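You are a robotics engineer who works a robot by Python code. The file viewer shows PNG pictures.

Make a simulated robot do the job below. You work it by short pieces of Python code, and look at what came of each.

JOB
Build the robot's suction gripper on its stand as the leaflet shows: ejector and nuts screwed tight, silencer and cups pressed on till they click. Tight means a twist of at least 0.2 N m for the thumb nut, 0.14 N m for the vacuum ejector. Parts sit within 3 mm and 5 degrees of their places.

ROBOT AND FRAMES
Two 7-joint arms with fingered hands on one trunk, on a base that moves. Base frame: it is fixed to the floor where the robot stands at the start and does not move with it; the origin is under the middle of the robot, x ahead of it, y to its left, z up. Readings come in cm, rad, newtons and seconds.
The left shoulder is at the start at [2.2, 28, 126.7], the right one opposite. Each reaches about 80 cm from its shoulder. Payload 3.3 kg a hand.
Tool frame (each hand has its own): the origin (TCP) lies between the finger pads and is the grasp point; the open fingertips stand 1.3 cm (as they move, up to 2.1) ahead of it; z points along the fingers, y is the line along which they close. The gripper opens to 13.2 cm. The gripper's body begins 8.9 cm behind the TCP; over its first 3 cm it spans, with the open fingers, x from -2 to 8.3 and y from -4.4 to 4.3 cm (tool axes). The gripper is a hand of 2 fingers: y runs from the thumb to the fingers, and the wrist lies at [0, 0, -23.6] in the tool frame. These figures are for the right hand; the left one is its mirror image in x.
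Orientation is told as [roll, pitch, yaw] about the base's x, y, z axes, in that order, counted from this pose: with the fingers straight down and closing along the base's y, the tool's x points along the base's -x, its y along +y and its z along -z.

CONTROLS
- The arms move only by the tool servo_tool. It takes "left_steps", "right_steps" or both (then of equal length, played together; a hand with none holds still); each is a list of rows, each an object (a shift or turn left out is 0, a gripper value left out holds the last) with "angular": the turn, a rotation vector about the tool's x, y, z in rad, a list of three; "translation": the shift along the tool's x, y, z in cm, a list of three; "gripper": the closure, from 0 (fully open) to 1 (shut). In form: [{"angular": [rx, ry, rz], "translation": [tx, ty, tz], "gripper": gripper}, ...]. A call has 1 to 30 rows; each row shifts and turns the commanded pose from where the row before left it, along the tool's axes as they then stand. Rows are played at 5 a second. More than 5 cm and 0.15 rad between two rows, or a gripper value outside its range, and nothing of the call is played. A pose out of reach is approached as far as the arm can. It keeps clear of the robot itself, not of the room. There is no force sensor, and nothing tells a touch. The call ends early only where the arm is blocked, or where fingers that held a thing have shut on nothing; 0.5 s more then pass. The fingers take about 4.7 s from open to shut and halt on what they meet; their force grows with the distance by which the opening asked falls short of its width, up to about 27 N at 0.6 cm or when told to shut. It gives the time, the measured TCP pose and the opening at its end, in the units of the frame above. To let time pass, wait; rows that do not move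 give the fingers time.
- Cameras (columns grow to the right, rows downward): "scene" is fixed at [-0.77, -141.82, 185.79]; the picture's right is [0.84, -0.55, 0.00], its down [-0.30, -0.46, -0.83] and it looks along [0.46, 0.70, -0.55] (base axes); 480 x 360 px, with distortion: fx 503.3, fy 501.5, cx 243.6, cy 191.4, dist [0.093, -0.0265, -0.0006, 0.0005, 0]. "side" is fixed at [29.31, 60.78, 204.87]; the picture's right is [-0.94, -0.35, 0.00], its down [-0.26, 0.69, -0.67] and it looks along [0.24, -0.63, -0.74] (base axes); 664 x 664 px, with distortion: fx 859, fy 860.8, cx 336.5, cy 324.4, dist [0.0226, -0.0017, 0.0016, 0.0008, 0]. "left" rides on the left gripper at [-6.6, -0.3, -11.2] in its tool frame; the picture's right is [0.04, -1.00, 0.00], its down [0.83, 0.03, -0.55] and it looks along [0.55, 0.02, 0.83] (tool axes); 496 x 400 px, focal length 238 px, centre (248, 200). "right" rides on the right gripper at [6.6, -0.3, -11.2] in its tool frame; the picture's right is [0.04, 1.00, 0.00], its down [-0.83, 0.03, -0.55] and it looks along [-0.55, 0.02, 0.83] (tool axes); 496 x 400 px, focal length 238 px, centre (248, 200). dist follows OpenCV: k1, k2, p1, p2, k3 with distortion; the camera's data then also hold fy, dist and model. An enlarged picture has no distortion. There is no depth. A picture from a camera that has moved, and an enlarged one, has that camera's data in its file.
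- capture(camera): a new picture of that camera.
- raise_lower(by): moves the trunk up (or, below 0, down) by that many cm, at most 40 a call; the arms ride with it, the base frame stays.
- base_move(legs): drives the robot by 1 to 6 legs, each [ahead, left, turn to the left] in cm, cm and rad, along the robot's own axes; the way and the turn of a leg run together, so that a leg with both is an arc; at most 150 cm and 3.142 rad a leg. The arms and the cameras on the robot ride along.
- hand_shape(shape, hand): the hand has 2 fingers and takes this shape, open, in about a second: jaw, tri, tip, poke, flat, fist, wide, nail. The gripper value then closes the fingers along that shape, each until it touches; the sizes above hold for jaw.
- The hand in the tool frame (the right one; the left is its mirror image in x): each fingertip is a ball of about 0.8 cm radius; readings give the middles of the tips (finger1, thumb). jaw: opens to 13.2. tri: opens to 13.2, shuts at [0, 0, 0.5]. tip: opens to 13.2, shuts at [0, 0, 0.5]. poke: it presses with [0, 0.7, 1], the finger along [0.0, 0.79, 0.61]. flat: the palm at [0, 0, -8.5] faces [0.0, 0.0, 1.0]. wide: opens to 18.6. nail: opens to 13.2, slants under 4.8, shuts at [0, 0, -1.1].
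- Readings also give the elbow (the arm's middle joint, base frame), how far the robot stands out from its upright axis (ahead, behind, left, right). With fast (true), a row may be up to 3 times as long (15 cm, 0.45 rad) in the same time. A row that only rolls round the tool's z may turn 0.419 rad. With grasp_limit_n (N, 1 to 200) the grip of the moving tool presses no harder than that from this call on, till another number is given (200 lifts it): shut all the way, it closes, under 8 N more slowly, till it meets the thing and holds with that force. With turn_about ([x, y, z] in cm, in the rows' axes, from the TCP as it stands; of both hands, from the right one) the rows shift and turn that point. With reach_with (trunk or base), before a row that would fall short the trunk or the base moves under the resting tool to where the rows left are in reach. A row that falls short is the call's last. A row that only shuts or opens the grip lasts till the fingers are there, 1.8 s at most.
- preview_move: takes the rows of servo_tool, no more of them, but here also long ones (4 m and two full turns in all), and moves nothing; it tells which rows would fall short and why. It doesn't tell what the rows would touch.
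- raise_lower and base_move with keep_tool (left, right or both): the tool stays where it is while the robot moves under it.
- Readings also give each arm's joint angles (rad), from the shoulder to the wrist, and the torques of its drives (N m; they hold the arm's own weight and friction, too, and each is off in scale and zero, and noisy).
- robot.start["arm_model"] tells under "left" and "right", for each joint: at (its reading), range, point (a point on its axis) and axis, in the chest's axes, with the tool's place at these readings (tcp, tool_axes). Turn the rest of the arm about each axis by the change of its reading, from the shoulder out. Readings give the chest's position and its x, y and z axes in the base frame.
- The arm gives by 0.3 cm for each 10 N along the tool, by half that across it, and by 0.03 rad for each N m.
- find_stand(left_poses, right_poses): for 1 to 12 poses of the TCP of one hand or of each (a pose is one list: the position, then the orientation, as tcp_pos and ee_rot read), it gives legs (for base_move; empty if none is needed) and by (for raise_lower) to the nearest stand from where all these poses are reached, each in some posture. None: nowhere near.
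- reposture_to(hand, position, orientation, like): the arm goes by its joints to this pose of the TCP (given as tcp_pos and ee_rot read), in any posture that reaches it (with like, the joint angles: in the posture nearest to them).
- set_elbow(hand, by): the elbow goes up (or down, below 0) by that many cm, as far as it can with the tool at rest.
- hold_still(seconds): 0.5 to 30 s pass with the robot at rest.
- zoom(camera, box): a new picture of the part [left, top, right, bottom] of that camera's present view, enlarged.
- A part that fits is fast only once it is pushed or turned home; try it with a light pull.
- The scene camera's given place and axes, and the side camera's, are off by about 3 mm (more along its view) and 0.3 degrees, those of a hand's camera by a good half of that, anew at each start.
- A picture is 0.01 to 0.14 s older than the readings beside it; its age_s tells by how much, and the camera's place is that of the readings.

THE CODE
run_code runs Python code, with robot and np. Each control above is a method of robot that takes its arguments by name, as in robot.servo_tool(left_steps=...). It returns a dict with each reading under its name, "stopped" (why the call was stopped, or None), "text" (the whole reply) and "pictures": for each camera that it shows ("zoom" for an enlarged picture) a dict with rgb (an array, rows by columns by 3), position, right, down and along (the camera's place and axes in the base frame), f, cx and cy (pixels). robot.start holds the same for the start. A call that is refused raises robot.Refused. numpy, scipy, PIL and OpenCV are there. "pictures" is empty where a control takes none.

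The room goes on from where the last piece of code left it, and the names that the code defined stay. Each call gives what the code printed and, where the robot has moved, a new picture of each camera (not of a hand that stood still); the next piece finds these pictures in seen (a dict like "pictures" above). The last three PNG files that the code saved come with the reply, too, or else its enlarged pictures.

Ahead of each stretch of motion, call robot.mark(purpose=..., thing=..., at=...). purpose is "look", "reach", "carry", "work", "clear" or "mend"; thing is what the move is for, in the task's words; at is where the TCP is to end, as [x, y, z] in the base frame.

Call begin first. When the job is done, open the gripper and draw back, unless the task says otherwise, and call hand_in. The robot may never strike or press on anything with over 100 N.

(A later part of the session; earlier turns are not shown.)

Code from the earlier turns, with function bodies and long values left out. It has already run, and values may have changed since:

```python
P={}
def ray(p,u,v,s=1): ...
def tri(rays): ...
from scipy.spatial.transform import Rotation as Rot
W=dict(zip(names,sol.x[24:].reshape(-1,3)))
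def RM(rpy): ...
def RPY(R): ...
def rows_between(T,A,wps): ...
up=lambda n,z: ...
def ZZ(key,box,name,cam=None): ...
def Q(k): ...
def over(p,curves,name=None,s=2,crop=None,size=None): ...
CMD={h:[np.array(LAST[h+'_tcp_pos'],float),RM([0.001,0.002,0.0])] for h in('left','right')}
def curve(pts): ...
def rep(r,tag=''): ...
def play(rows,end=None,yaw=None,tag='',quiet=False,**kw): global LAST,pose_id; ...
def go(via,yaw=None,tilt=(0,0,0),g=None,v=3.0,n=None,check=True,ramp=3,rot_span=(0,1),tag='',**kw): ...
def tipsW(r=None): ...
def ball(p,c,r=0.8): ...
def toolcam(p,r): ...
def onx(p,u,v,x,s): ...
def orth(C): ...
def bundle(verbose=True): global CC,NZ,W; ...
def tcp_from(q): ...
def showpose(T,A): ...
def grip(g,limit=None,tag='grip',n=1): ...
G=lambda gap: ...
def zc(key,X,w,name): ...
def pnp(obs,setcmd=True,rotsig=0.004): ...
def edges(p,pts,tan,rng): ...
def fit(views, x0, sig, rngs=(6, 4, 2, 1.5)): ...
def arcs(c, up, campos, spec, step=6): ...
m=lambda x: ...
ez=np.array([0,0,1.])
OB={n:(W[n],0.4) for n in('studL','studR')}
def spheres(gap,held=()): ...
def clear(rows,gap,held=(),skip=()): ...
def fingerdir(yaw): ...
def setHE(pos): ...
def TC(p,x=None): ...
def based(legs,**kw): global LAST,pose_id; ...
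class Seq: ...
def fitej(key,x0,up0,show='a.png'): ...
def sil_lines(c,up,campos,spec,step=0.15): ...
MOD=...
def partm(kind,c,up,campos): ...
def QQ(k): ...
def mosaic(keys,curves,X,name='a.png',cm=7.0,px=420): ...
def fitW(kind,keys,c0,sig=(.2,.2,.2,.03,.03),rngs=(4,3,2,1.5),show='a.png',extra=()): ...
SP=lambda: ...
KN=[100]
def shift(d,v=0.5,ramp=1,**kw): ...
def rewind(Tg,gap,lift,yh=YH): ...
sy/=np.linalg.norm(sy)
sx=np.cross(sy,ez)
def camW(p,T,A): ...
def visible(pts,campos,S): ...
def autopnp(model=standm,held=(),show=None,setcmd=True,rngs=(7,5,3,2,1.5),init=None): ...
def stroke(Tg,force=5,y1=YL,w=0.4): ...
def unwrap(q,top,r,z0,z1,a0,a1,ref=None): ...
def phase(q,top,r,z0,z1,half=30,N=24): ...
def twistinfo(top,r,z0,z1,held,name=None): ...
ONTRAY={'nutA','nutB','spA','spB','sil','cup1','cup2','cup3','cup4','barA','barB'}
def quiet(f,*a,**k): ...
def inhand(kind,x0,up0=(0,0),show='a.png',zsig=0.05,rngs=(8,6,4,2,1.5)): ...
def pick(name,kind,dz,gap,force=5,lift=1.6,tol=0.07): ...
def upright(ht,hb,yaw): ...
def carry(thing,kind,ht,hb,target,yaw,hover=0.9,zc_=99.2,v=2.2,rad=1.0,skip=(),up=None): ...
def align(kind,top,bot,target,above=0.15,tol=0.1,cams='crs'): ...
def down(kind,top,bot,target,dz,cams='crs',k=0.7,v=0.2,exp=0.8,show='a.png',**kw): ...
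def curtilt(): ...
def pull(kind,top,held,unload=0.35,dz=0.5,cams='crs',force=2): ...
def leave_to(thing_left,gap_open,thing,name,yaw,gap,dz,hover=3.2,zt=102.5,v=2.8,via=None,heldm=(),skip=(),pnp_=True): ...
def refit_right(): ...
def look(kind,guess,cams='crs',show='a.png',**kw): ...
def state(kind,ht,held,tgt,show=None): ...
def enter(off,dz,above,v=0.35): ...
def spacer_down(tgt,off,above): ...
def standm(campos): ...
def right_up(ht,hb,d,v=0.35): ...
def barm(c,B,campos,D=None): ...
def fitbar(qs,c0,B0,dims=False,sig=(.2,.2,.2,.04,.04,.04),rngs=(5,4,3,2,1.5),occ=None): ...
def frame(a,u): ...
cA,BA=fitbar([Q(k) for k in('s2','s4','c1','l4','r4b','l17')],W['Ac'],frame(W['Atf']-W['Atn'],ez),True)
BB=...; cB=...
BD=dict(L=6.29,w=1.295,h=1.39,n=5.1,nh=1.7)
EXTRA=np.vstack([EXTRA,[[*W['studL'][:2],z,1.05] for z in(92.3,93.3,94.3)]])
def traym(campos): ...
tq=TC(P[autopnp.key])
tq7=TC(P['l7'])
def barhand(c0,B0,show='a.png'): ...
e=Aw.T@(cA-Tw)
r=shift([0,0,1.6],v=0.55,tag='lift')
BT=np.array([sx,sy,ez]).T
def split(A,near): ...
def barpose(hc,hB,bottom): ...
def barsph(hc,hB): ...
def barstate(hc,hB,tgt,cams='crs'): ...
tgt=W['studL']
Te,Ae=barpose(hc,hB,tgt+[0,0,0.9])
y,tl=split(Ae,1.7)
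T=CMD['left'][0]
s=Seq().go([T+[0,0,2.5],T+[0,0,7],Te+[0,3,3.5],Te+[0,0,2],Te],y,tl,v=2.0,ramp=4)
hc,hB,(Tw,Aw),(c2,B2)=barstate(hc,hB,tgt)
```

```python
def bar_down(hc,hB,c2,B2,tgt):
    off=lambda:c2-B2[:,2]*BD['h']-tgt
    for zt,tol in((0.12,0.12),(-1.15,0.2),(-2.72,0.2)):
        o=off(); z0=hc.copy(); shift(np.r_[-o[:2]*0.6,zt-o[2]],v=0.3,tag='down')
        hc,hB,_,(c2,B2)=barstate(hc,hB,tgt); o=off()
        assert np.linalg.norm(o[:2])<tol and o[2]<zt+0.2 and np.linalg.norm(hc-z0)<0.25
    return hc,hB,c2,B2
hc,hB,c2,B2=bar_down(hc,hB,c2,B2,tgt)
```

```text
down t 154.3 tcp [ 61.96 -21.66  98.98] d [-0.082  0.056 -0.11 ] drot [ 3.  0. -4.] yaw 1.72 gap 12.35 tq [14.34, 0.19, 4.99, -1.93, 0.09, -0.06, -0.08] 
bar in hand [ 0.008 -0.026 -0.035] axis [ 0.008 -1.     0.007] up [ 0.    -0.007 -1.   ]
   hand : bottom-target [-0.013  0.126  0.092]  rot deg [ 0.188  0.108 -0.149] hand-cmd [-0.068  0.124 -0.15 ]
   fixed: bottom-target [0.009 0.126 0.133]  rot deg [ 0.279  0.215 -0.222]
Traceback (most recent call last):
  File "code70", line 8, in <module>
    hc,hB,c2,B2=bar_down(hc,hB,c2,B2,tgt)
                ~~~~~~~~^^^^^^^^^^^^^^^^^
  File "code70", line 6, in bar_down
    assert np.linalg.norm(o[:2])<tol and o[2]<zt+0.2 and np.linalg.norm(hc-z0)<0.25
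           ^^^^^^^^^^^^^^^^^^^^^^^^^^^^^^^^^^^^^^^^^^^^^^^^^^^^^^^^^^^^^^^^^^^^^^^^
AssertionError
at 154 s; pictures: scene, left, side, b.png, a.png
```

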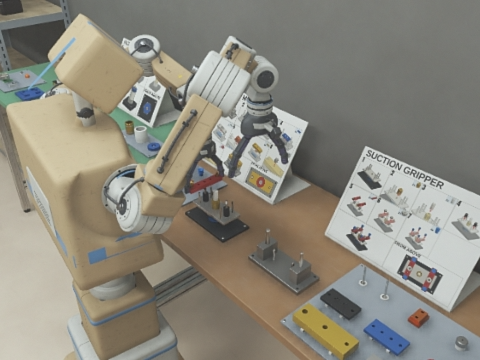

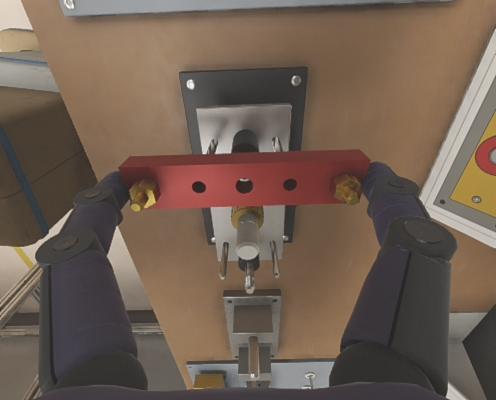

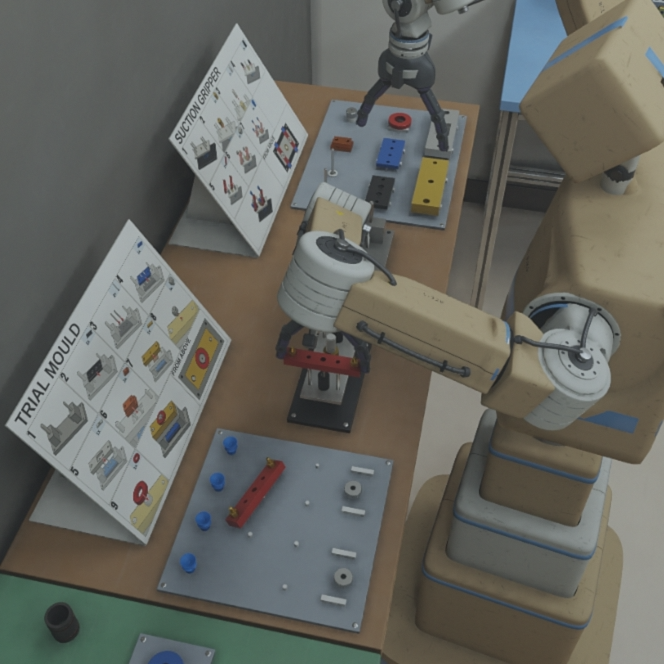

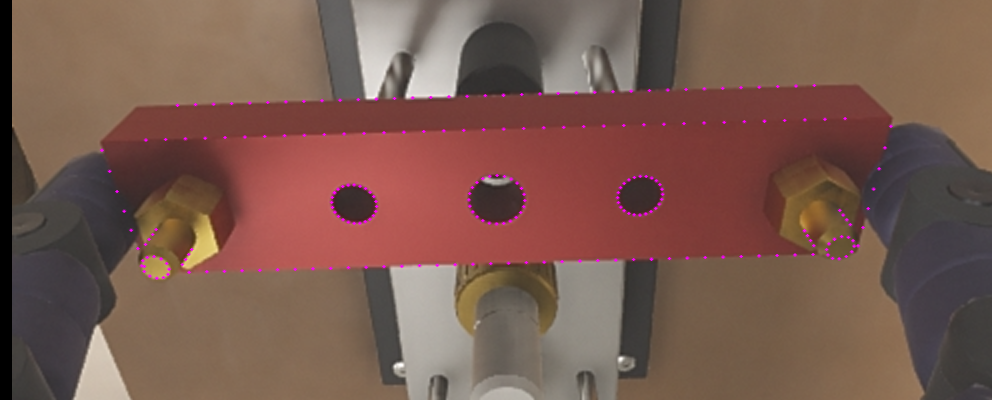

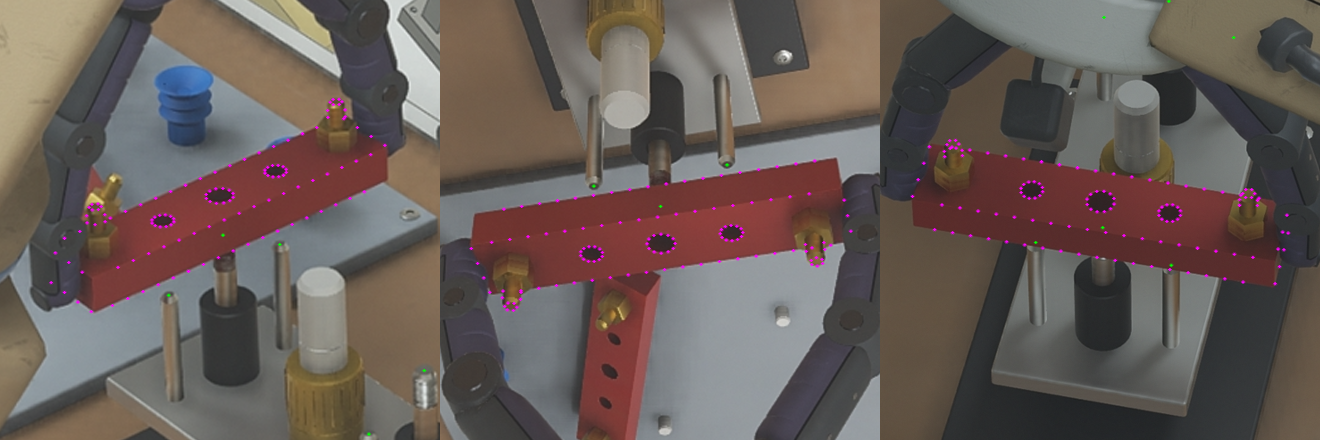

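```python
def bar_in(hc,hB,o,tgt):
    for zt,tol in((-1.15,0.2),(-2.72,0.2)):
        z0=hc.copy(); T=CMD['left'][0]; d=-o[:2]*0.6
        Seq().go([T+np.r_[d,-0.05],T+np.r_[d,-0.2],T+np.r_[d,zt-o[2]]],None,curtilt(),v=0.27,ramp=2).run('down',check=False)
        hc,hB,_,(c2,B2)=barstate(hc,hB,tgt); o=c2-B2[:,2]*BD['h']-tgt; bar_in.last=(hc,hB,c2,B2)
        assert np.linalg.norm(o[:2])<tol and o[2]<zt+0.2 and np.linalg.norm(hc-z0)<0.25
    return hc,hB,c2,B2
hc,hB,c2,B2=bar_in(hc,hB,np.array([0,0.126,0.12]),tgt)
```

```text
down t 155.8 tcp [ 61.92 -21.66  97.44] d [-0.122  0.131 -0.38 ] drot [ 3.  0. -3.] yaw 1.72 gap 12.35 tq [14.32, 0.95, 5.28, -1.88, 0.08, -0.17, -0.09] 
bar in hand [ 0.011 -0.025 -0.032] axis [ 0.008 -1.     0.007] up [-0.    -0.007 -1.   ]
   hand : bottom-target [ 0.036 -0.015 -1.161]  rot deg [ 0.257  0.136 -0.189] hand-cmd [-0.017  0.061 -0.132]
   fixed: bottom-target [ 0.031  0.021 -1.148]  rot deg [ 0.194  0.187 -0.262]
down t 157.6 tcp [ 62.   -21.73  96.07] d [-0.023  0.074 -0.179] drot [ 3.  0. -3.] yaw 1.72 gap 12.35 tq [14.01, 0.88, 5.04, -2.28, 0.15, -0.16, -0.17] 
bar in hand [-0.002 -0.02  -0.037] axis [ 0.005 -1.     0.004] up [ 0.009 -0.004 -1.   ]
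   hand : bottom-target [-0.043 -0.059 -2.719]  rot deg [ 0.803  0.077 -0.072] hand-cmd [-0.072  0.004 -0.122]
   fixed: bottom-target [-0.036 -0.051 -2.679]  rot deg [ 0.781  0.278 -0.164]
at 158 s; pictures: scene, left, side, b.png, a.png
```

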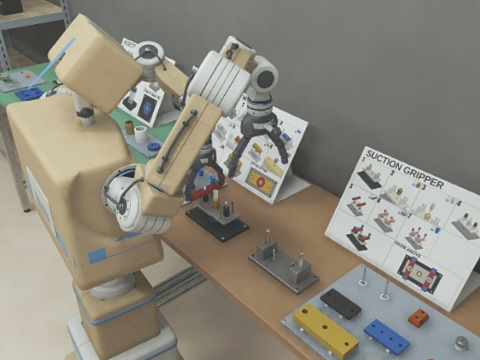

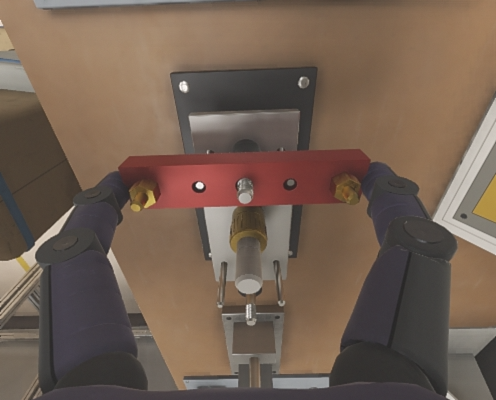

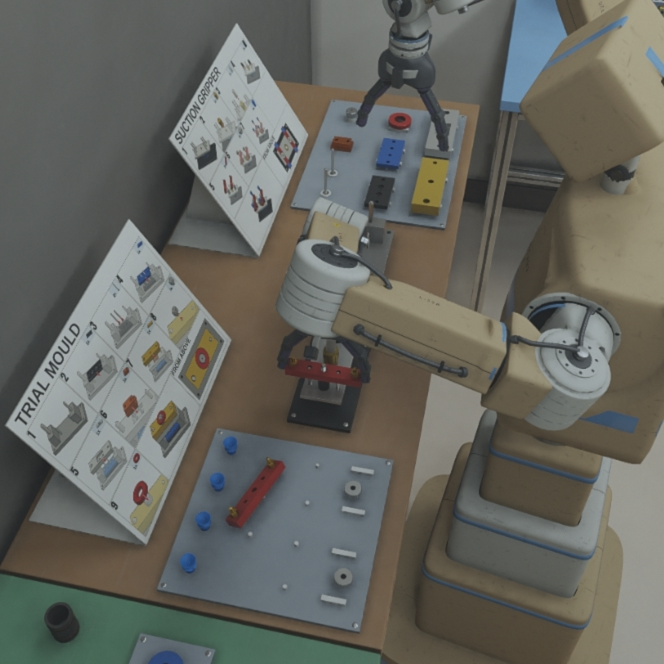

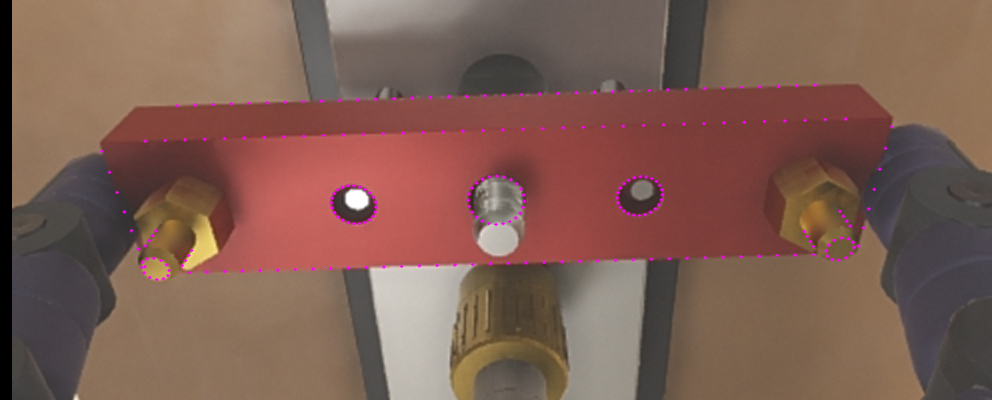

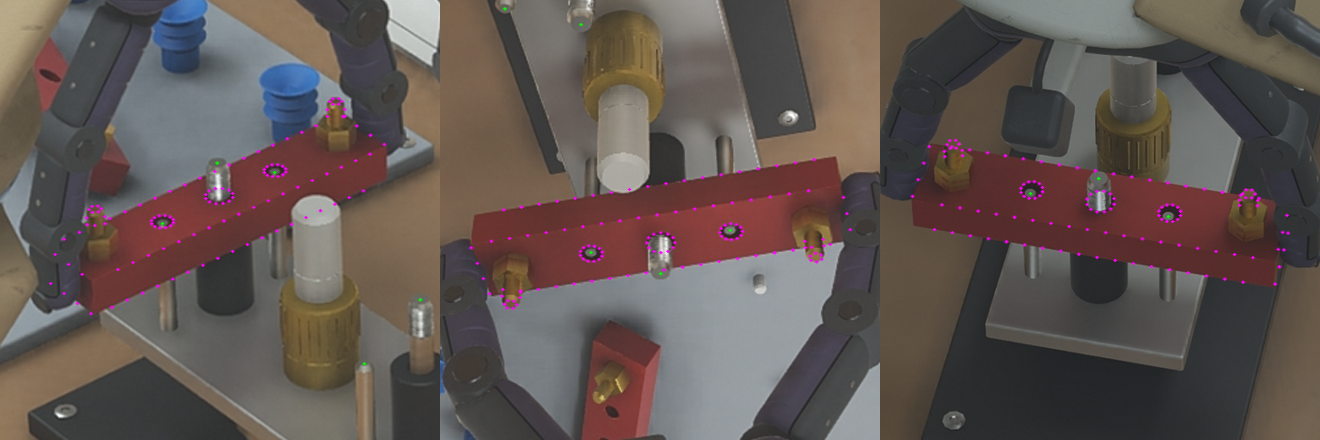

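```python
def addbar(tag,st):
    global EXTRA
    for sg,nm in((1,'f'),(-1,'n')):
        p=np.r_[(st+sx*sg*5.1)[:2],97.86]; W['nip'+tag+nm]=p; OB['nip'+tag+nm]=(p,0.3); OB['hex'+tag+nm]=(p-[0,0,0.9],0.75)
    for a in np.linspace(-5,5,7): OB['bar%s%.0f'%(tag,a)]=(np.r_[(st+sx*a)[:2],96.16],1.29)
    EXTRA=np.vstack([EXTRA,[[*(st+sx*a+sy*b_)[:2],95.46,0.85] for a in np.linspace(-5.6,5.6,13) for b_ in(-.6,.6)]])
addbar('L',W['studL'])
yB=np.arctan2(BB[1,0],BB[0,0])+np.pi/2; pinB=cB-BB[:,2]*0.68
for al in(14,11,8,5):
    tB=BB[:,0]*np.radians(al); AB=Rot.from_rotvec(tB).as_matrix()@RM([0,0,yB]); TB=pinB-AB[:,2]*0.5
    Te,Ae=barpose(AB.T@(cB-TB),AB.T@BB,W['studR']); T,A=CMD['left']
    pv=robot.preview_move(left_steps=rows_between(T,A,[(T+[0,0,5],A),(TB-AB[:,2]*4,AB),(TB,AB),(TB+[0,0,3],AB),(Te+[0,3,4],Ae),(Te,Ae),(Te-[0,0,2.8],Ae)]))
    print(al,AB[:,2],Ae[:,2],'wrist dist',np.linalg.norm(TB-AB[:,2]*23.6-[26.4,-6.4,126.7]),pv.get('left hand would fall short'))
tB=BB[:,0]*np.radians(11); AB=Rot.from_rotvec(tB).as_matrix()@RM([0,0,yB]); TB=pinB-AB[:,2]*0.5
quiet(autopnp,held=barsph(hc,hB)); T=CMD['left'][0]
robot.mark(purpose="clear",thing="first bar",at=[float(T[0]),float(T[1]),101.0]); Seq().grip(0).run('open',check=False)
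robot.mark(purpose="reach",thing="second bar",at=[float(a) for a in TB])
s=Seq().go([T+[0,0,3],T+[0,0,6],TB+[0,-2,11],TB-AB[:,2]*3.2],yB,tB,v=2.4,rot_span=(0.25,1))
assert clear(s.rows,13.2)>-0.1
s.run('reach'); Tw,Aw=autopnp(traym,show='a.png'); print('pinch in tool',Aw.T@(pinB-Tw),Aw.T@BB[:,0])
```

```text
14 [-0.238  0.042 -0.97 ] [ 0.037 -0.263 -0.964] wrist dist 47.438733885219854 None
11 [-0.188  0.033 -0.982] [ 0.044 -0.313 -0.949] wrist dist 46.227720060950865 None
8 [-0.137  0.024 -0.99 ] [ 0.052 -0.362 -0.931] wrist dist 45.02895656772401 None
5 [-0.086  0.015 -0.996] [ 0.058 -0.409 -0.911] wrist dist 43.84686761707677 None
open t 158.7 tcp [ 61.95 -21.9   95.9 ] d [-0.001 -0.099 -0.226] drot [ 3. -1. -0.] yaw 1.72 gap 13.17 tq [14.05, 0.24, 4.85, -1.83, 0.02, -0.09, -0.14] 
15 rows; clearance [('barL5', (0.4, 0)), ('barL-5', (0.66, 0)), ('hexLf', (0.74, 0)), ('nipLf', (1.06, 0))]
reach t 162.7 tcp [66.22 -1.16 91.93] d [0.072 0.06  0.003] drot [1. 3. 2.] yaw 2.97 gap 13.19 tq [15.78, -0.41, 4.13, -2.1, -0.28, -0.05, -0.07] 
fit [ 0.043  0.024 -0.005  0.    -0.002  0.003] sd [0.005 0.006 0.008 0.001 0.001 0.   ] n 458 med px 0.25
seen tcp [66.191 -1.196 91.922] minus cmd [ 0.043  0.024 -0.005] minus read [-0.029 -0.036 -0.008] rot-cmd mrad [ 0.3 -1.8  3.2]
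pinch in tool [-0.045  0.031  3.702] [ 0.003 -1.    -0.001]
at 163 s; pictures: scene, left, side, a.png
```

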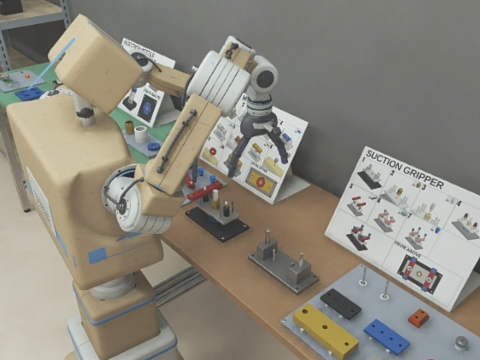

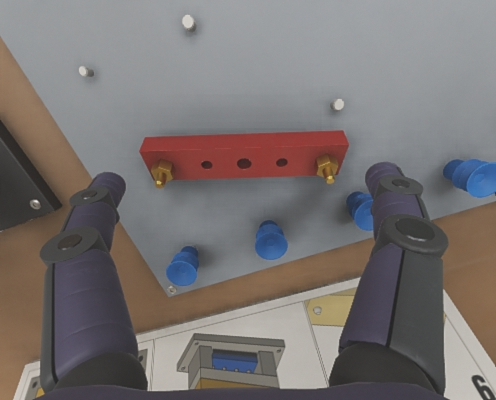

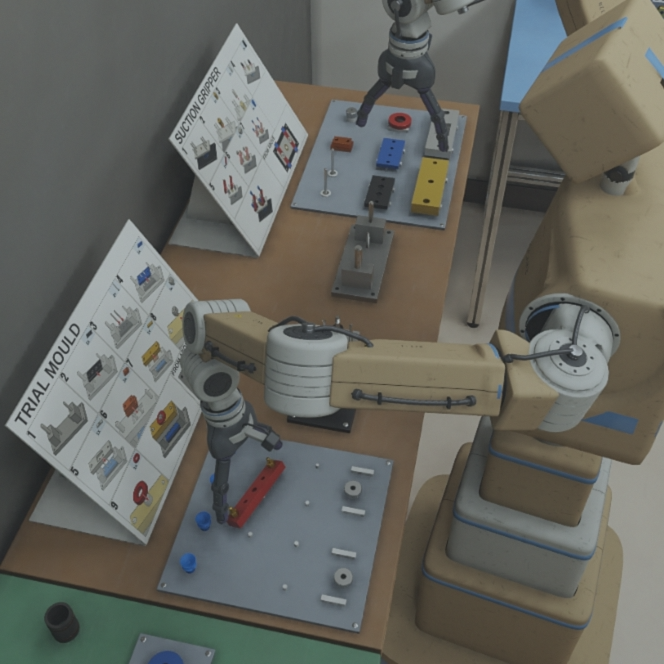

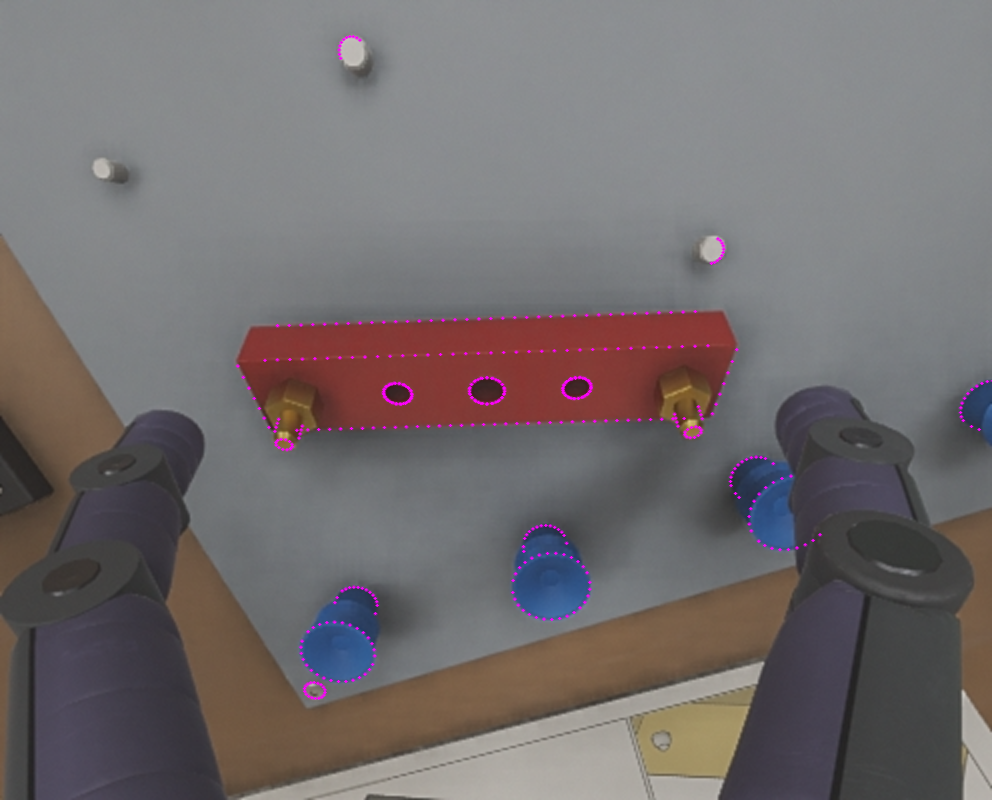

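```python
go([TB+AB[:,2]*0.05],yB,tB,v=0.9,ramp=2,tag='down')
Tw,Aw=quiet(autopnp,traym); e=Aw.T@(pinB-Tw); print('pinch in tool',e)
assert abs(e[0])<0.25 and abs(e[1])<0.3 and abs(e[2]-0.45)<0.22
r=Seq().grip(1).run('grip',check=False,grasp_limit_n=7); print(r['left_fingertips'])
ONTRAY.discard('barB'); OB.pop('Btm'); OB.pop('Btp')
hc,hB=barhand(Aw.T@(cB-Tw),Aw.T@BB,'a.png')
r=shift([0,0,1.6],v=0.55,tag='lift'); print(r['left_fingertips']); hc,hB=barhand(hc,hB,'b.png')
```

```text
down t 164.4 tcp [65.52 -1.01 88.78] d [-0.017  0.102  0.043] drot [-1.  2. -8.] yaw 2.97 gap 13.19 tq [15.69, -1.01, 3.69, -2.19, -0.29, 0.08, -0.16] 
pinch in tool [ 0.027 -0.089  0.462]
grip t 165.2 tcp [65.54 -1.03 88.82] d [0.043 0.165 0.067] drot [ -2.   5. -10.] yaw 2.97 gap 12.66 tq [14.97, -1.04, 3.78, -2.33, -0.34, 0.07, -0.17] 
[[-0.03, 6.9, 0.65], [0.02, -6.98, 0.61]]
bar in hand [ 0.304 -0.021 -0.087] axis [-0.004 -1.     0.005] up [ 0.281 -0.006 -0.96 ]
lift t 166.2 tcp [65.54 -1.06 90.28] d [ 0.043  0.135 -0.073] drot [ -4.   6. -10.] yaw 2.97 gap 12.61 tq [15.94, -1.14, 4.08, -2.36, -0.38, 0.08, -0.15] 
[[-0.03, 6.9, 0.65], [0.02, -6.98, 0.61]]
bar in hand [ 0.296 -0.008 -0.051] axis [-0.006 -1.     0.   ] up [ 0.267 -0.002 -0.964]
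at 166 s; pictures: scene, left, side, a.png, b.png
```

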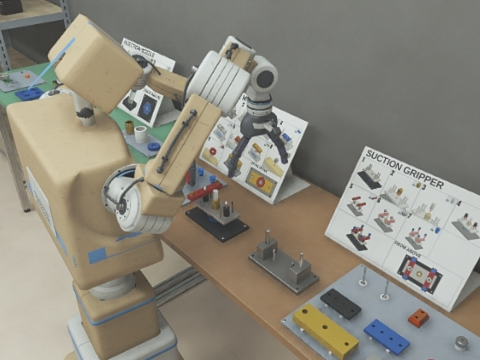

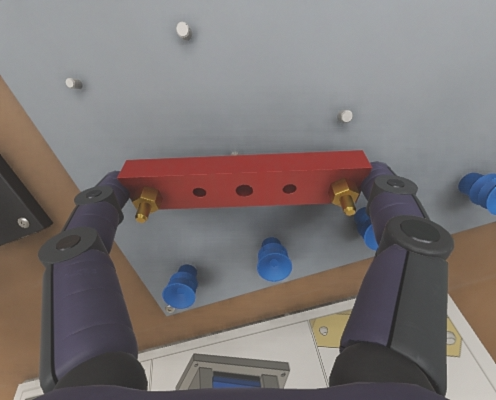

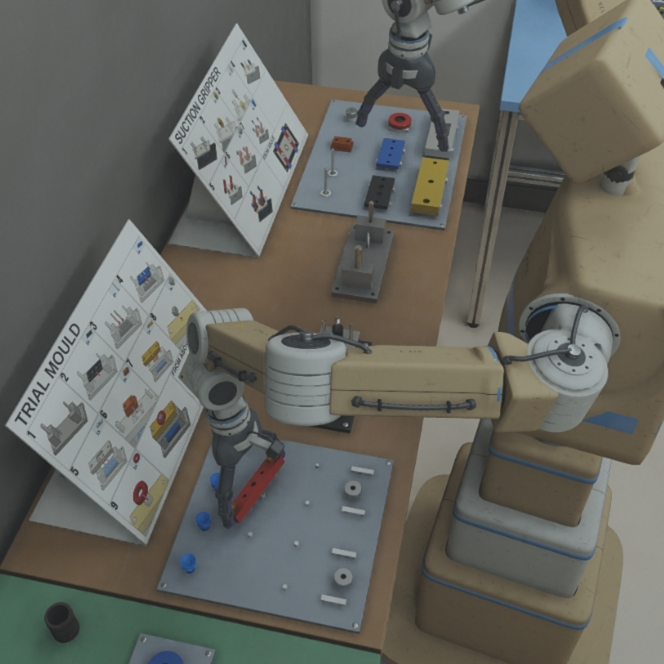

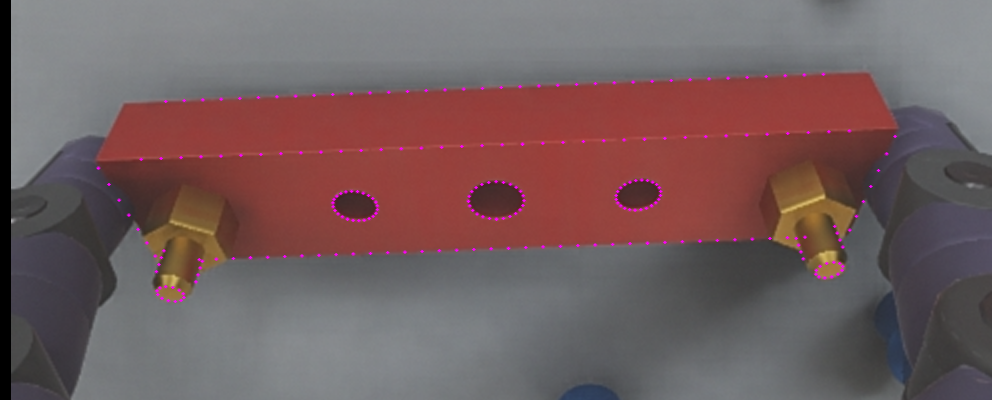

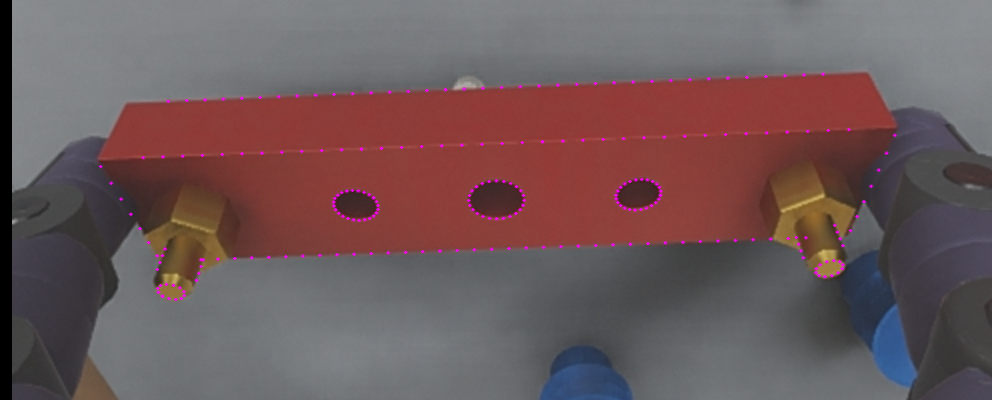

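```python
tgt=W['studR']; Te,Ae=barpose(hc,hB,tgt+[0,0,1.0]); y,tl=split(Ae,1.7); T=CMD['left'][0]; print(y,tl)
robot.mark(purpose="carry",thing="second bar",at=[float(Te[0]),float(Te[1]),96.1])
s=Seq().go([T+[0,0,2.5],T+[0,0,8],[63,-15,102.3],Te+[0,0.5,2.6],Te],y,tl,v=2.0,ramp=4,rot_span=(0.18,0.85))
assert clear(s.rows,12.4,barsph(hc,hB))>0.4
s.run('carry'); hc,hB,(Tw,Aw),(c2,B2)=barstate(hc,hB,tgt)
```

```text
1.7091831555071846 [-0.267 -0.039  0.   ]
23 rows; clearance [('studR', (0.85, 22)), ('silOn', (2.13, 19)), ('cup3', (2.19, 0)), ('pinRn', (2.28, 22))]
carry t 171.8 tcp [ 63.28 -32.    99.64] d [-0.237  0.122 -0.116] drot [-1.  5. -3.] yaw 1.71 gap 12.61 tq [14.53, 1.0, 5.76, -2.42, 0.61, -0.05, -0.14] 
bar in hand [ 0.285 -0.009 -0.04 ] axis [-0.006 -1.     0.001] up [ 0.291 -0.002 -0.957]
   hand : bottom-target [-0.163  0.122  0.911]  rot deg [ 0.867  0.691 -0.176] hand-cmd [-0.147  0.093 -0.078]
   fixed: bottom-target [-0.193  0.12   0.993]  rot deg [1.384 1.052 0.188]
at 172 s; pictures: scene, left, side, b.png, a.png
```

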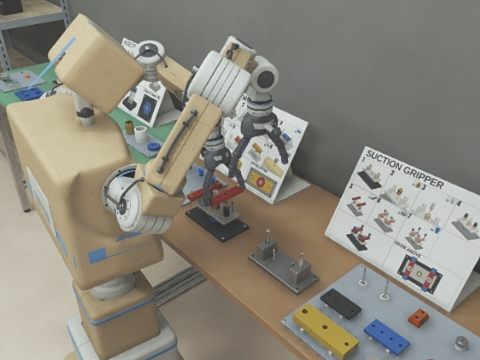

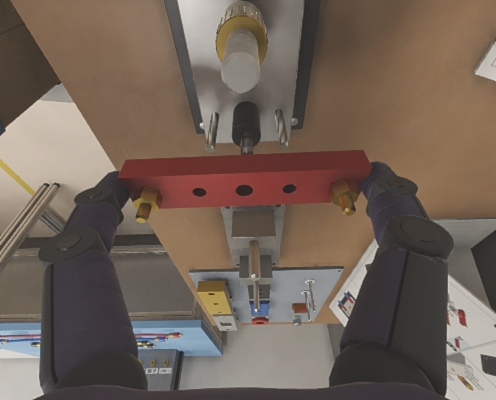

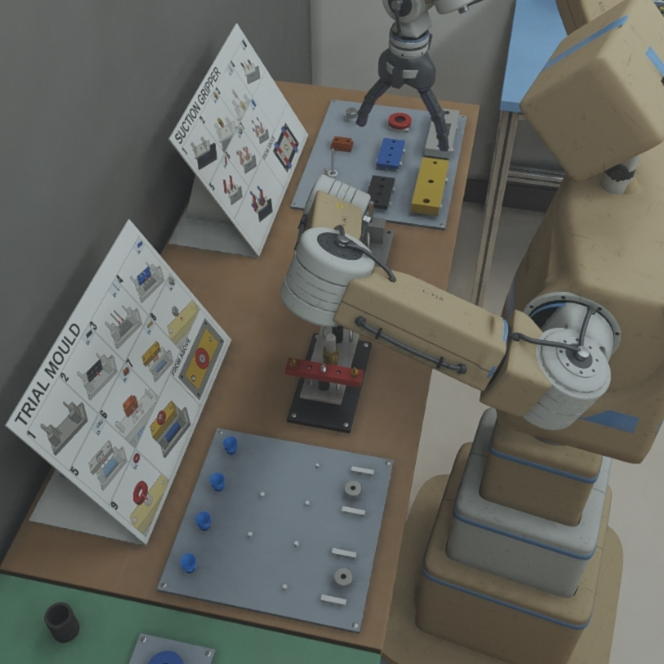

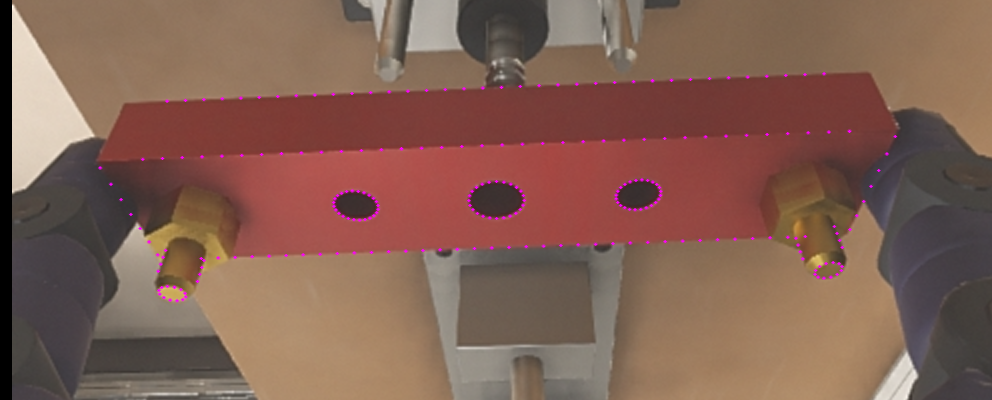

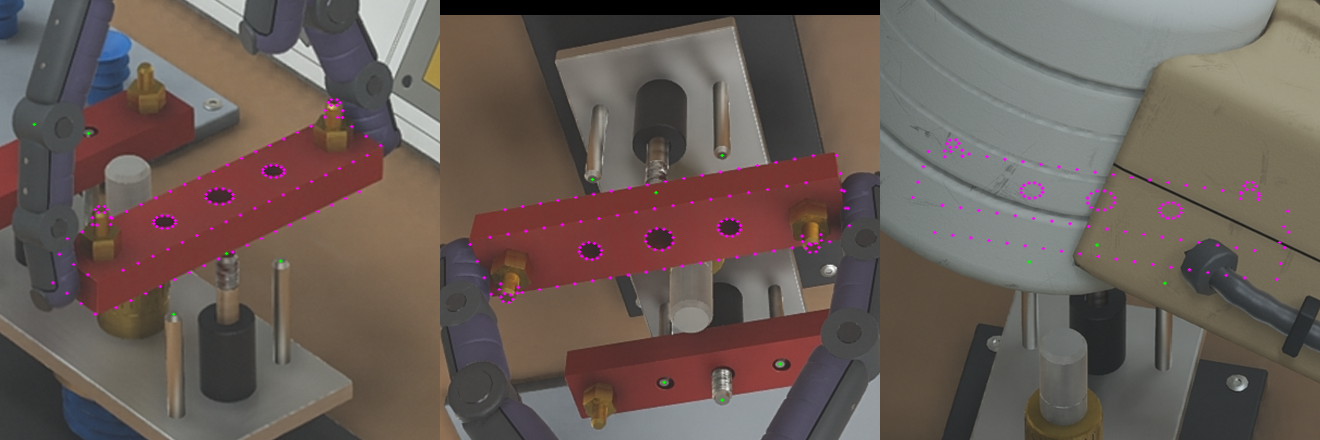

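```python
_barstate=barstate
def barstate(hc,hB,tgt):
    hc,hB,(T,A),(c2,B2)=_barstate(hc,hB,tgt,'cr'); return hc,hB,(T,A),(T+A@hc,A@hB)
CMD['left']=[Tw,Aw]; Te,Ae=barpose(hc,hB,tgt+[-0.04,0.03,0.15]); y,tl=split(Ae,1.7)
go([Te],y,tl,v=0.3,ramp=1,tag='align'); hc,hB,(Tw,Aw),(c2,B2)=barstate(hc,hB,tgt); o=c2-B2[:,2]*BD['h']-tgt
assert np.linalg.norm(o[:2])<0.15
hc,hB,c2,B2=bar_in(hc,hB,o,tgt)
```

```text
align t 172.7 tcp [ 63.42 -31.99  98.85] d [-0.057  0.112 -0.063] drot [14. -3. -7.] yaw 1.71 gap 12.61 tq [14.1, 0.53, 5.95, -2.18, 0.69, -0.21, -0.13] 
bar in hand [ 0.284 -0.01  -0.041] axis [-0.005 -1.     0.002] up [ 0.291 -0.003 -0.957]
   hand : bottom-target [-0.062  0.052  0.151]  rot deg [ 0.282  0.027 -0.259] hand-cmd [-0.022  0.014  0.002]
   fixed: bottom-target [-0.062  0.052  0.224]  rot deg [ 0.855  0.068 -0.022]
down t 174.2 tcp [ 63.46 -32.1   97.64] d [-0.055  0.033  0.029] drot [14. -3. -5.] yaw 1.71 gap 12.61 tq [14.61, 1.18, 5.97, -1.79, 0.64, -0.21, -0.12] 
bar in hand [ 0.285 -0.008 -0.041] axis [-0.005 -1.     0.001] up [ 0.288 -0.003 -0.958]
   hand : bottom-target [ 0.03   0.033 -1.131]  rot deg [ 0.28  -0.057 -0.196] hand-cmd [0.032 0.028 0.022]
   fixed: bottom-target [-0.002  0.033 -0.994]  rot deg [0.553 0.134 0.073]
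down t 175.9 tcp [ 63.51 -32.07  95.94] d [ 0.013  0.083 -0.082] drot [14. -3. -7.] yaw 1.71 gap 12.61 tq [14.66, 0.35, 5.73, -1.97, 0.66, -0.2, -0.11] 
bar in hand [ 0.284 -0.013 -0.041] axis [-0.005 -1.     0.003] up [ 0.291 -0.004 -0.957]
   hand : bottom-target [ 0.051 -0.052 -2.696]  rot deg [ 0.427  0.023 -0.309] hand-cmd [ 0.069 -0.043  0.047]
   fixed: bottom-target [ 0.033 -0.033 -2.626]  rot deg [ 0.861  0.051 -0.024]
at 176 s; pictures: scene, left, side, b.png, a.png
```

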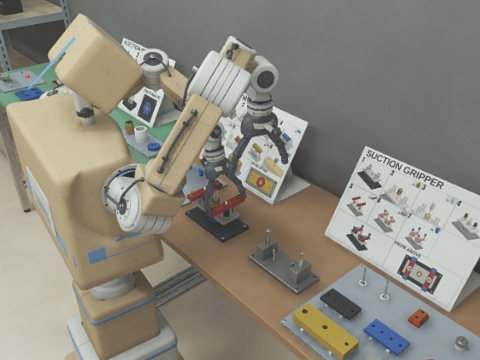

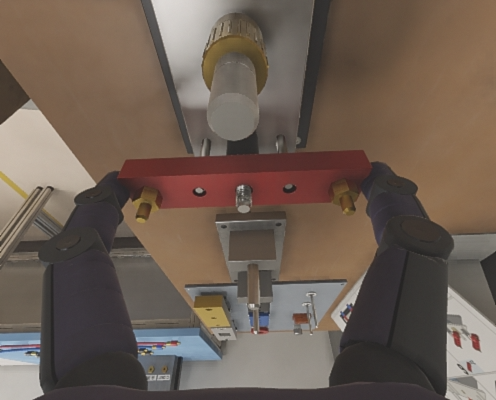

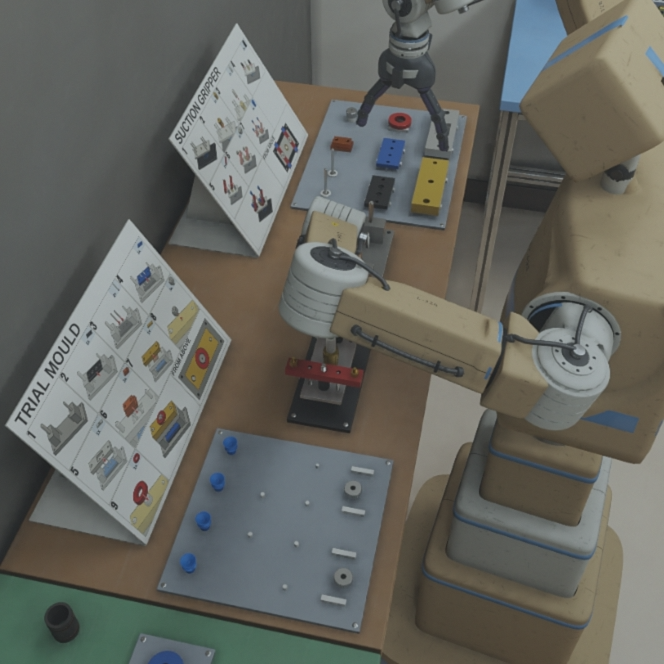

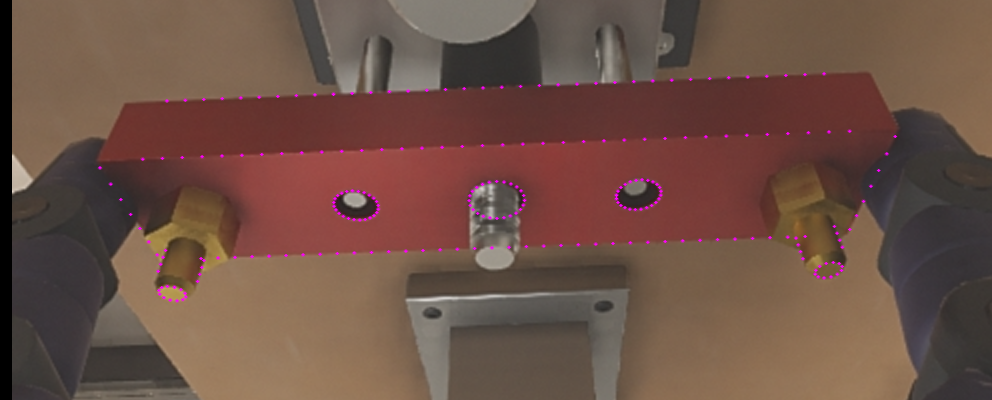

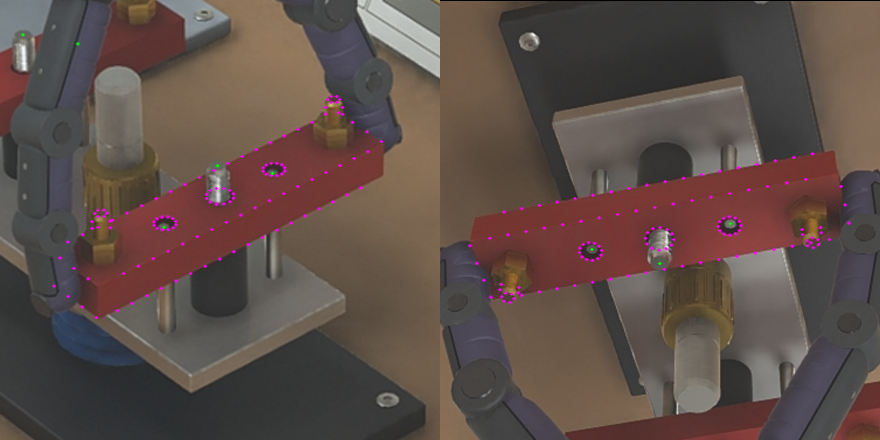

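```python
addbar('R',W['studR'])
def spheres(gap,held=()):
    S=[]; gs=[0,2.2,4.4,13.2]
    F=[[(0.8,.5),(1.88,.5),(3.04,.5),(7.43,.5)],[(2.5,-.85),(3.42,-1.07),(4.35,-1.28),(7.0,-1.72)],[(4.0,-3.9),(4.57,-4.25),(5.2,-4.55),(5.85,-4.9)],[(3.3,-9)]*4]
    Th=[[(0.85,.45),(1.86,.45),(3.0,.45),(7.43,.5)],[(1.95,-1.35),(2.88,-1.45),(3.85,-1.55),(7.08,-1.65)],[(4.3,-3.95),(4.88,-4.25),(5.35,-4.6),(5.73,-4.86)],[(3.3,-9)]*4]
    for sg,ch,rr in((1,F,(.8,.85,.95,1.1)),(-1,Th,(.83,.88,1.05,1.1))):
        ch=[[np.interp(gap,gs,[p[0] for p in j]),np.interp(gap,gs,[p[1] for p in j]),r] for j,r in zip(ch,rr)]
        for a,b in zip(ch,ch[1:]):
            for t in np.linspace(0,1,7): y,z,r=np.array(a)*(1-t)+np.array(b)*t; S.append([0,sg*y,z,r])
    return np.array(S+list(held))
W['nutA']=np.array([51.538,-6.997,88.64]); W['nutB'][2]=88.64
p=W['nutA']; quiet(autopnp,held=barsph(hc,hB)); T=CMD['left'][0]
robot.mark(purpose="clear",thing="second bar",at=[float(T[0]),float(T[1]),102.0]); Seq().grip(0).run('open',check=False)
robot.mark(purpose="reach",thing="thumb nut",at=[float(p[0]),float(p[1]),88.35])
s=Seq().go([T+[0,0,3],T+[0,0,7],[55,-13,101],p+[0,0,6],p+[0,0,2.3]],4.2,v=2.4,rot_span=(0.2,1))
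for row in s.rows[5:]: row['gripper']=G(3.6)
print(np.cumsum([np.linalg.norm(r_['translation']) for r_ in s.rows[:6]]))
assert clear(s.rows[:12],13.2)>0.1 and clear(s.rows,3.6,skip=[k for k in OB if 'R' in k])>0.5
s.run('reach'); Tw,Aw=autopnp(traym,show='a.png'); print('nut in tool',Aw.T@(p-Tw))
```

```text
open t 176.7 tcp [ 63.37 -32.14  95.99] d [-0.197  0.055 -0.08 ] drot [ 6. -2. -4.] yaw 1.71 gap 13.09 tq [13.81, 0.75, 5.36, -1.87, 0.51, -0.18, -0.16] 
[0.646 1.938 3.876 5.713 7.635 9.572]
12 rows; clearance [('barR-5', (0.21, 0)), ('barR5', (0.26, 0)), ('hexRn', (0.51, 0)), ('hexRf', (0.56, 0))]
22 rows; clearance [('nutA', (1.39, 21)), ('silOn', (2.52, 6)), ('nipLn', (2.84, 11)), ('studL', (3.02, 8))]
reach t 182.3 tcp [51.58 -6.88 90.98] d [0.042 0.117 0.04 ] drot [ 2. -0. -4.] yaw 4.20 gap 3.47 tq [10.46, -1.16, 4.59, -0.32, 0.07, -0.12, -0.08] 
fit [ 0.018  0.103  0.048  0.002 -0.003 -0.001] sd [0.007 0.008 0.018 0.001 0.001 0.001] n 125 med px 0.19
seen tcp [51.556 -6.894 90.988] minus cmd [0.018 0.103 0.048] minus read [-0.024 -0.014  0.008] rot-cmd mrad [ 1.9 -3.3 -1.3]
nut in tool [-0.106  0.031  2.348]
at 182 s; pictures: scene, left, side, a.png
```

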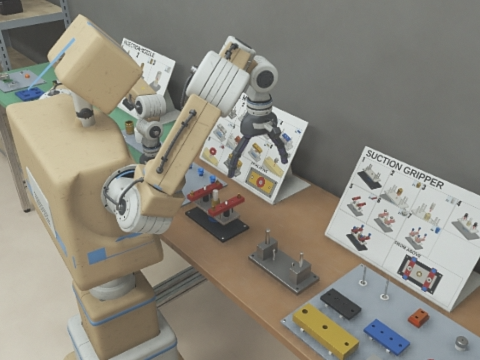

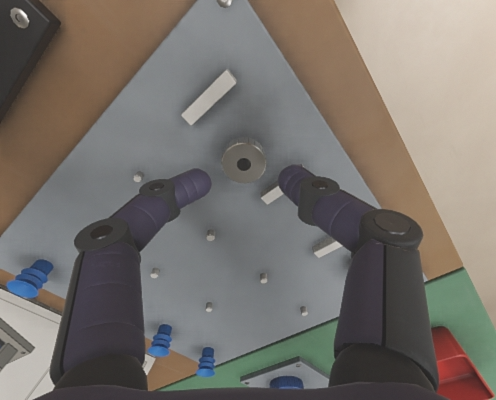

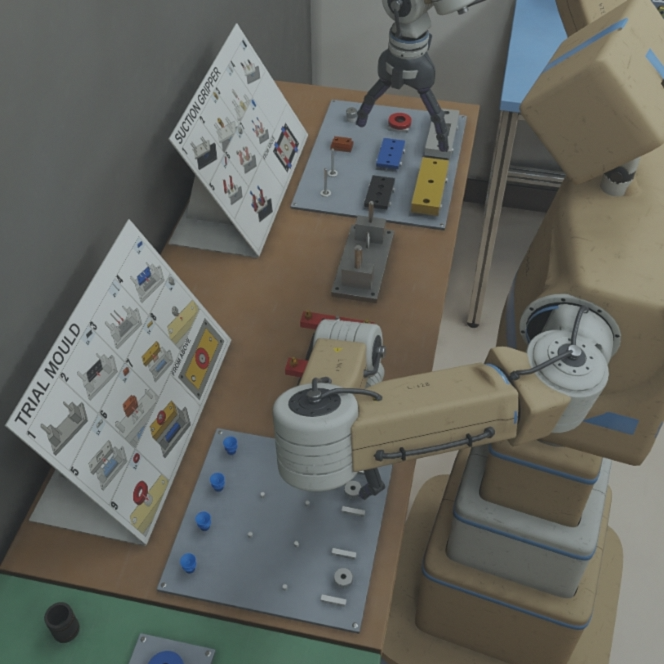

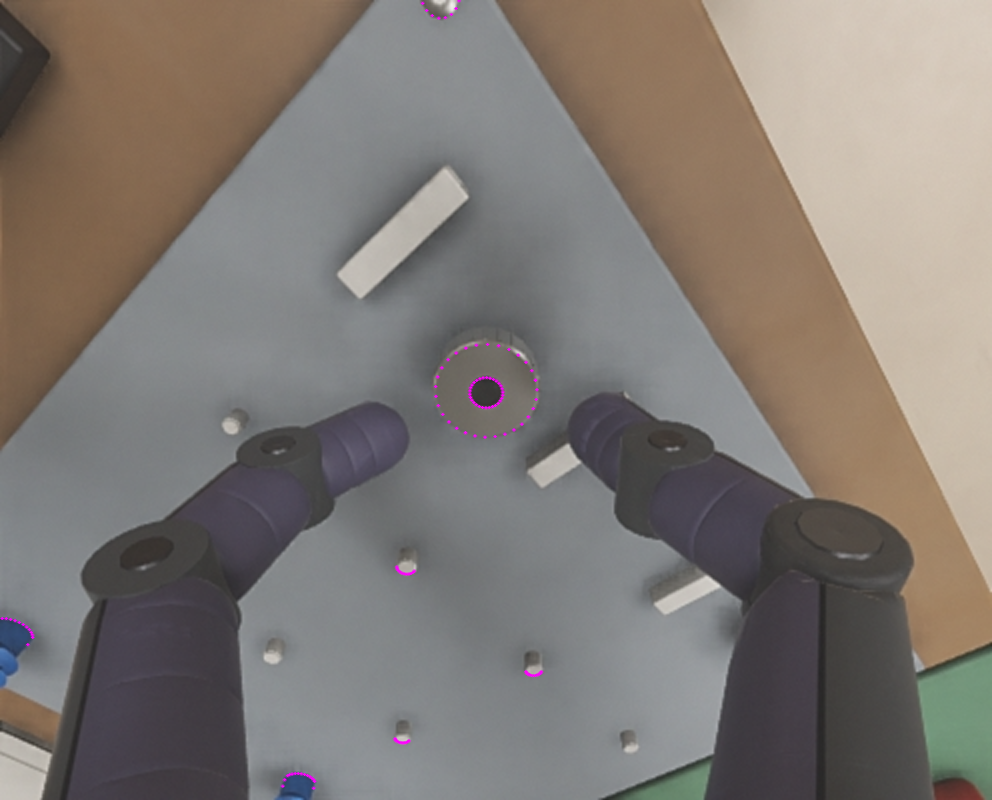

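```python
MOD['nut']=([(0.42,0,[(-180,174)]),(1.29,0,[(100,260)]),(1.35,-1.17,[(-50,50)])],[],1.6)
def pick(name,kind,dz,gap,force=5,lift=1.6,tol=0.13):
    p=W[name]; Tg=p+[0,0,dz]
    T,A=quiet(autopnp,traym); go([np.r_[(T+(Tg-T)*0.75)[:2],Tg[2]]],g=G(gap),v=1.0,ramp=2,tag='down')
    T,A=quiet(autopnp,traym); e=A.T@(p-T); print('part in tool',e)
    assert np.hypot(*e[:2])<0.4
    s=Seq()
    if abs(e[0])>tol or abs(e[1])>0.2 or abs(e[2]-dz)>0.15: s.go([T+(Tg-T)*0.5],None,curtilt(),ramp=1); e=np.array([0,0,dz])
    r=s.grip(1).run('grip',check=False,grasp_limit_n=force); print(r['left_fingertips'])
    ONTRAY.discard(name); OB.pop(name,None)
    t0,_=inhand(kind,e,show=None)
    if lift:
        r=shift([0,0,lift],v=0.6,tag='lift'); return inhand(kind,t0,show='b.png')
    return t0,_
ht,hb=pick('nutA','nut',-0.24,3.6)
```

```text
down t 183.4 tcp [51.38 -6.89 88.36] d [-0.161  0.082 -0.04 ] drot [ 2. -0. -4.] yaw 4.20 gap 3.47 tq [11.0, -0.18, 4.32, 0.66, 0.11, -0.13, -0.15] 
part in tool [-0.007  0.074 -0.195]
grip t 184.7 tcp [51.38 -6.89 88.36] d [-0.096  0.064 -0.085] drot [-1. -4. -0.] yaw 4.20 gap 2.11 tq [11.09, -0.74, 4.58, 0.56, 0.02, -0.08, -0.11] 
[[0.07, 1.94, 0.6], [0.06, -1.89, 0.46]]
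in hand: top [-0.041  0.053 -0.23 ] tilt deg [-3.854 -0.742] bottom [0.067 0.074 1.366]
lift t 185.8 tcp [51.41 -7.03 90.01] d [-0.066 -0.076 -0.035] drot [-1. -4. -0.] yaw 4.20 gap 2.06 tq [11.75, -0.05, 4.67, 0.22, -0.05, 0.0, -0.19] 
in hand: top [-0.108  0.118 -0.313] tilt deg [-1.393  1.802] bottom [-0.069  0.068  1.286]
at 186 s; pictures: scene, left, side, b.png
```

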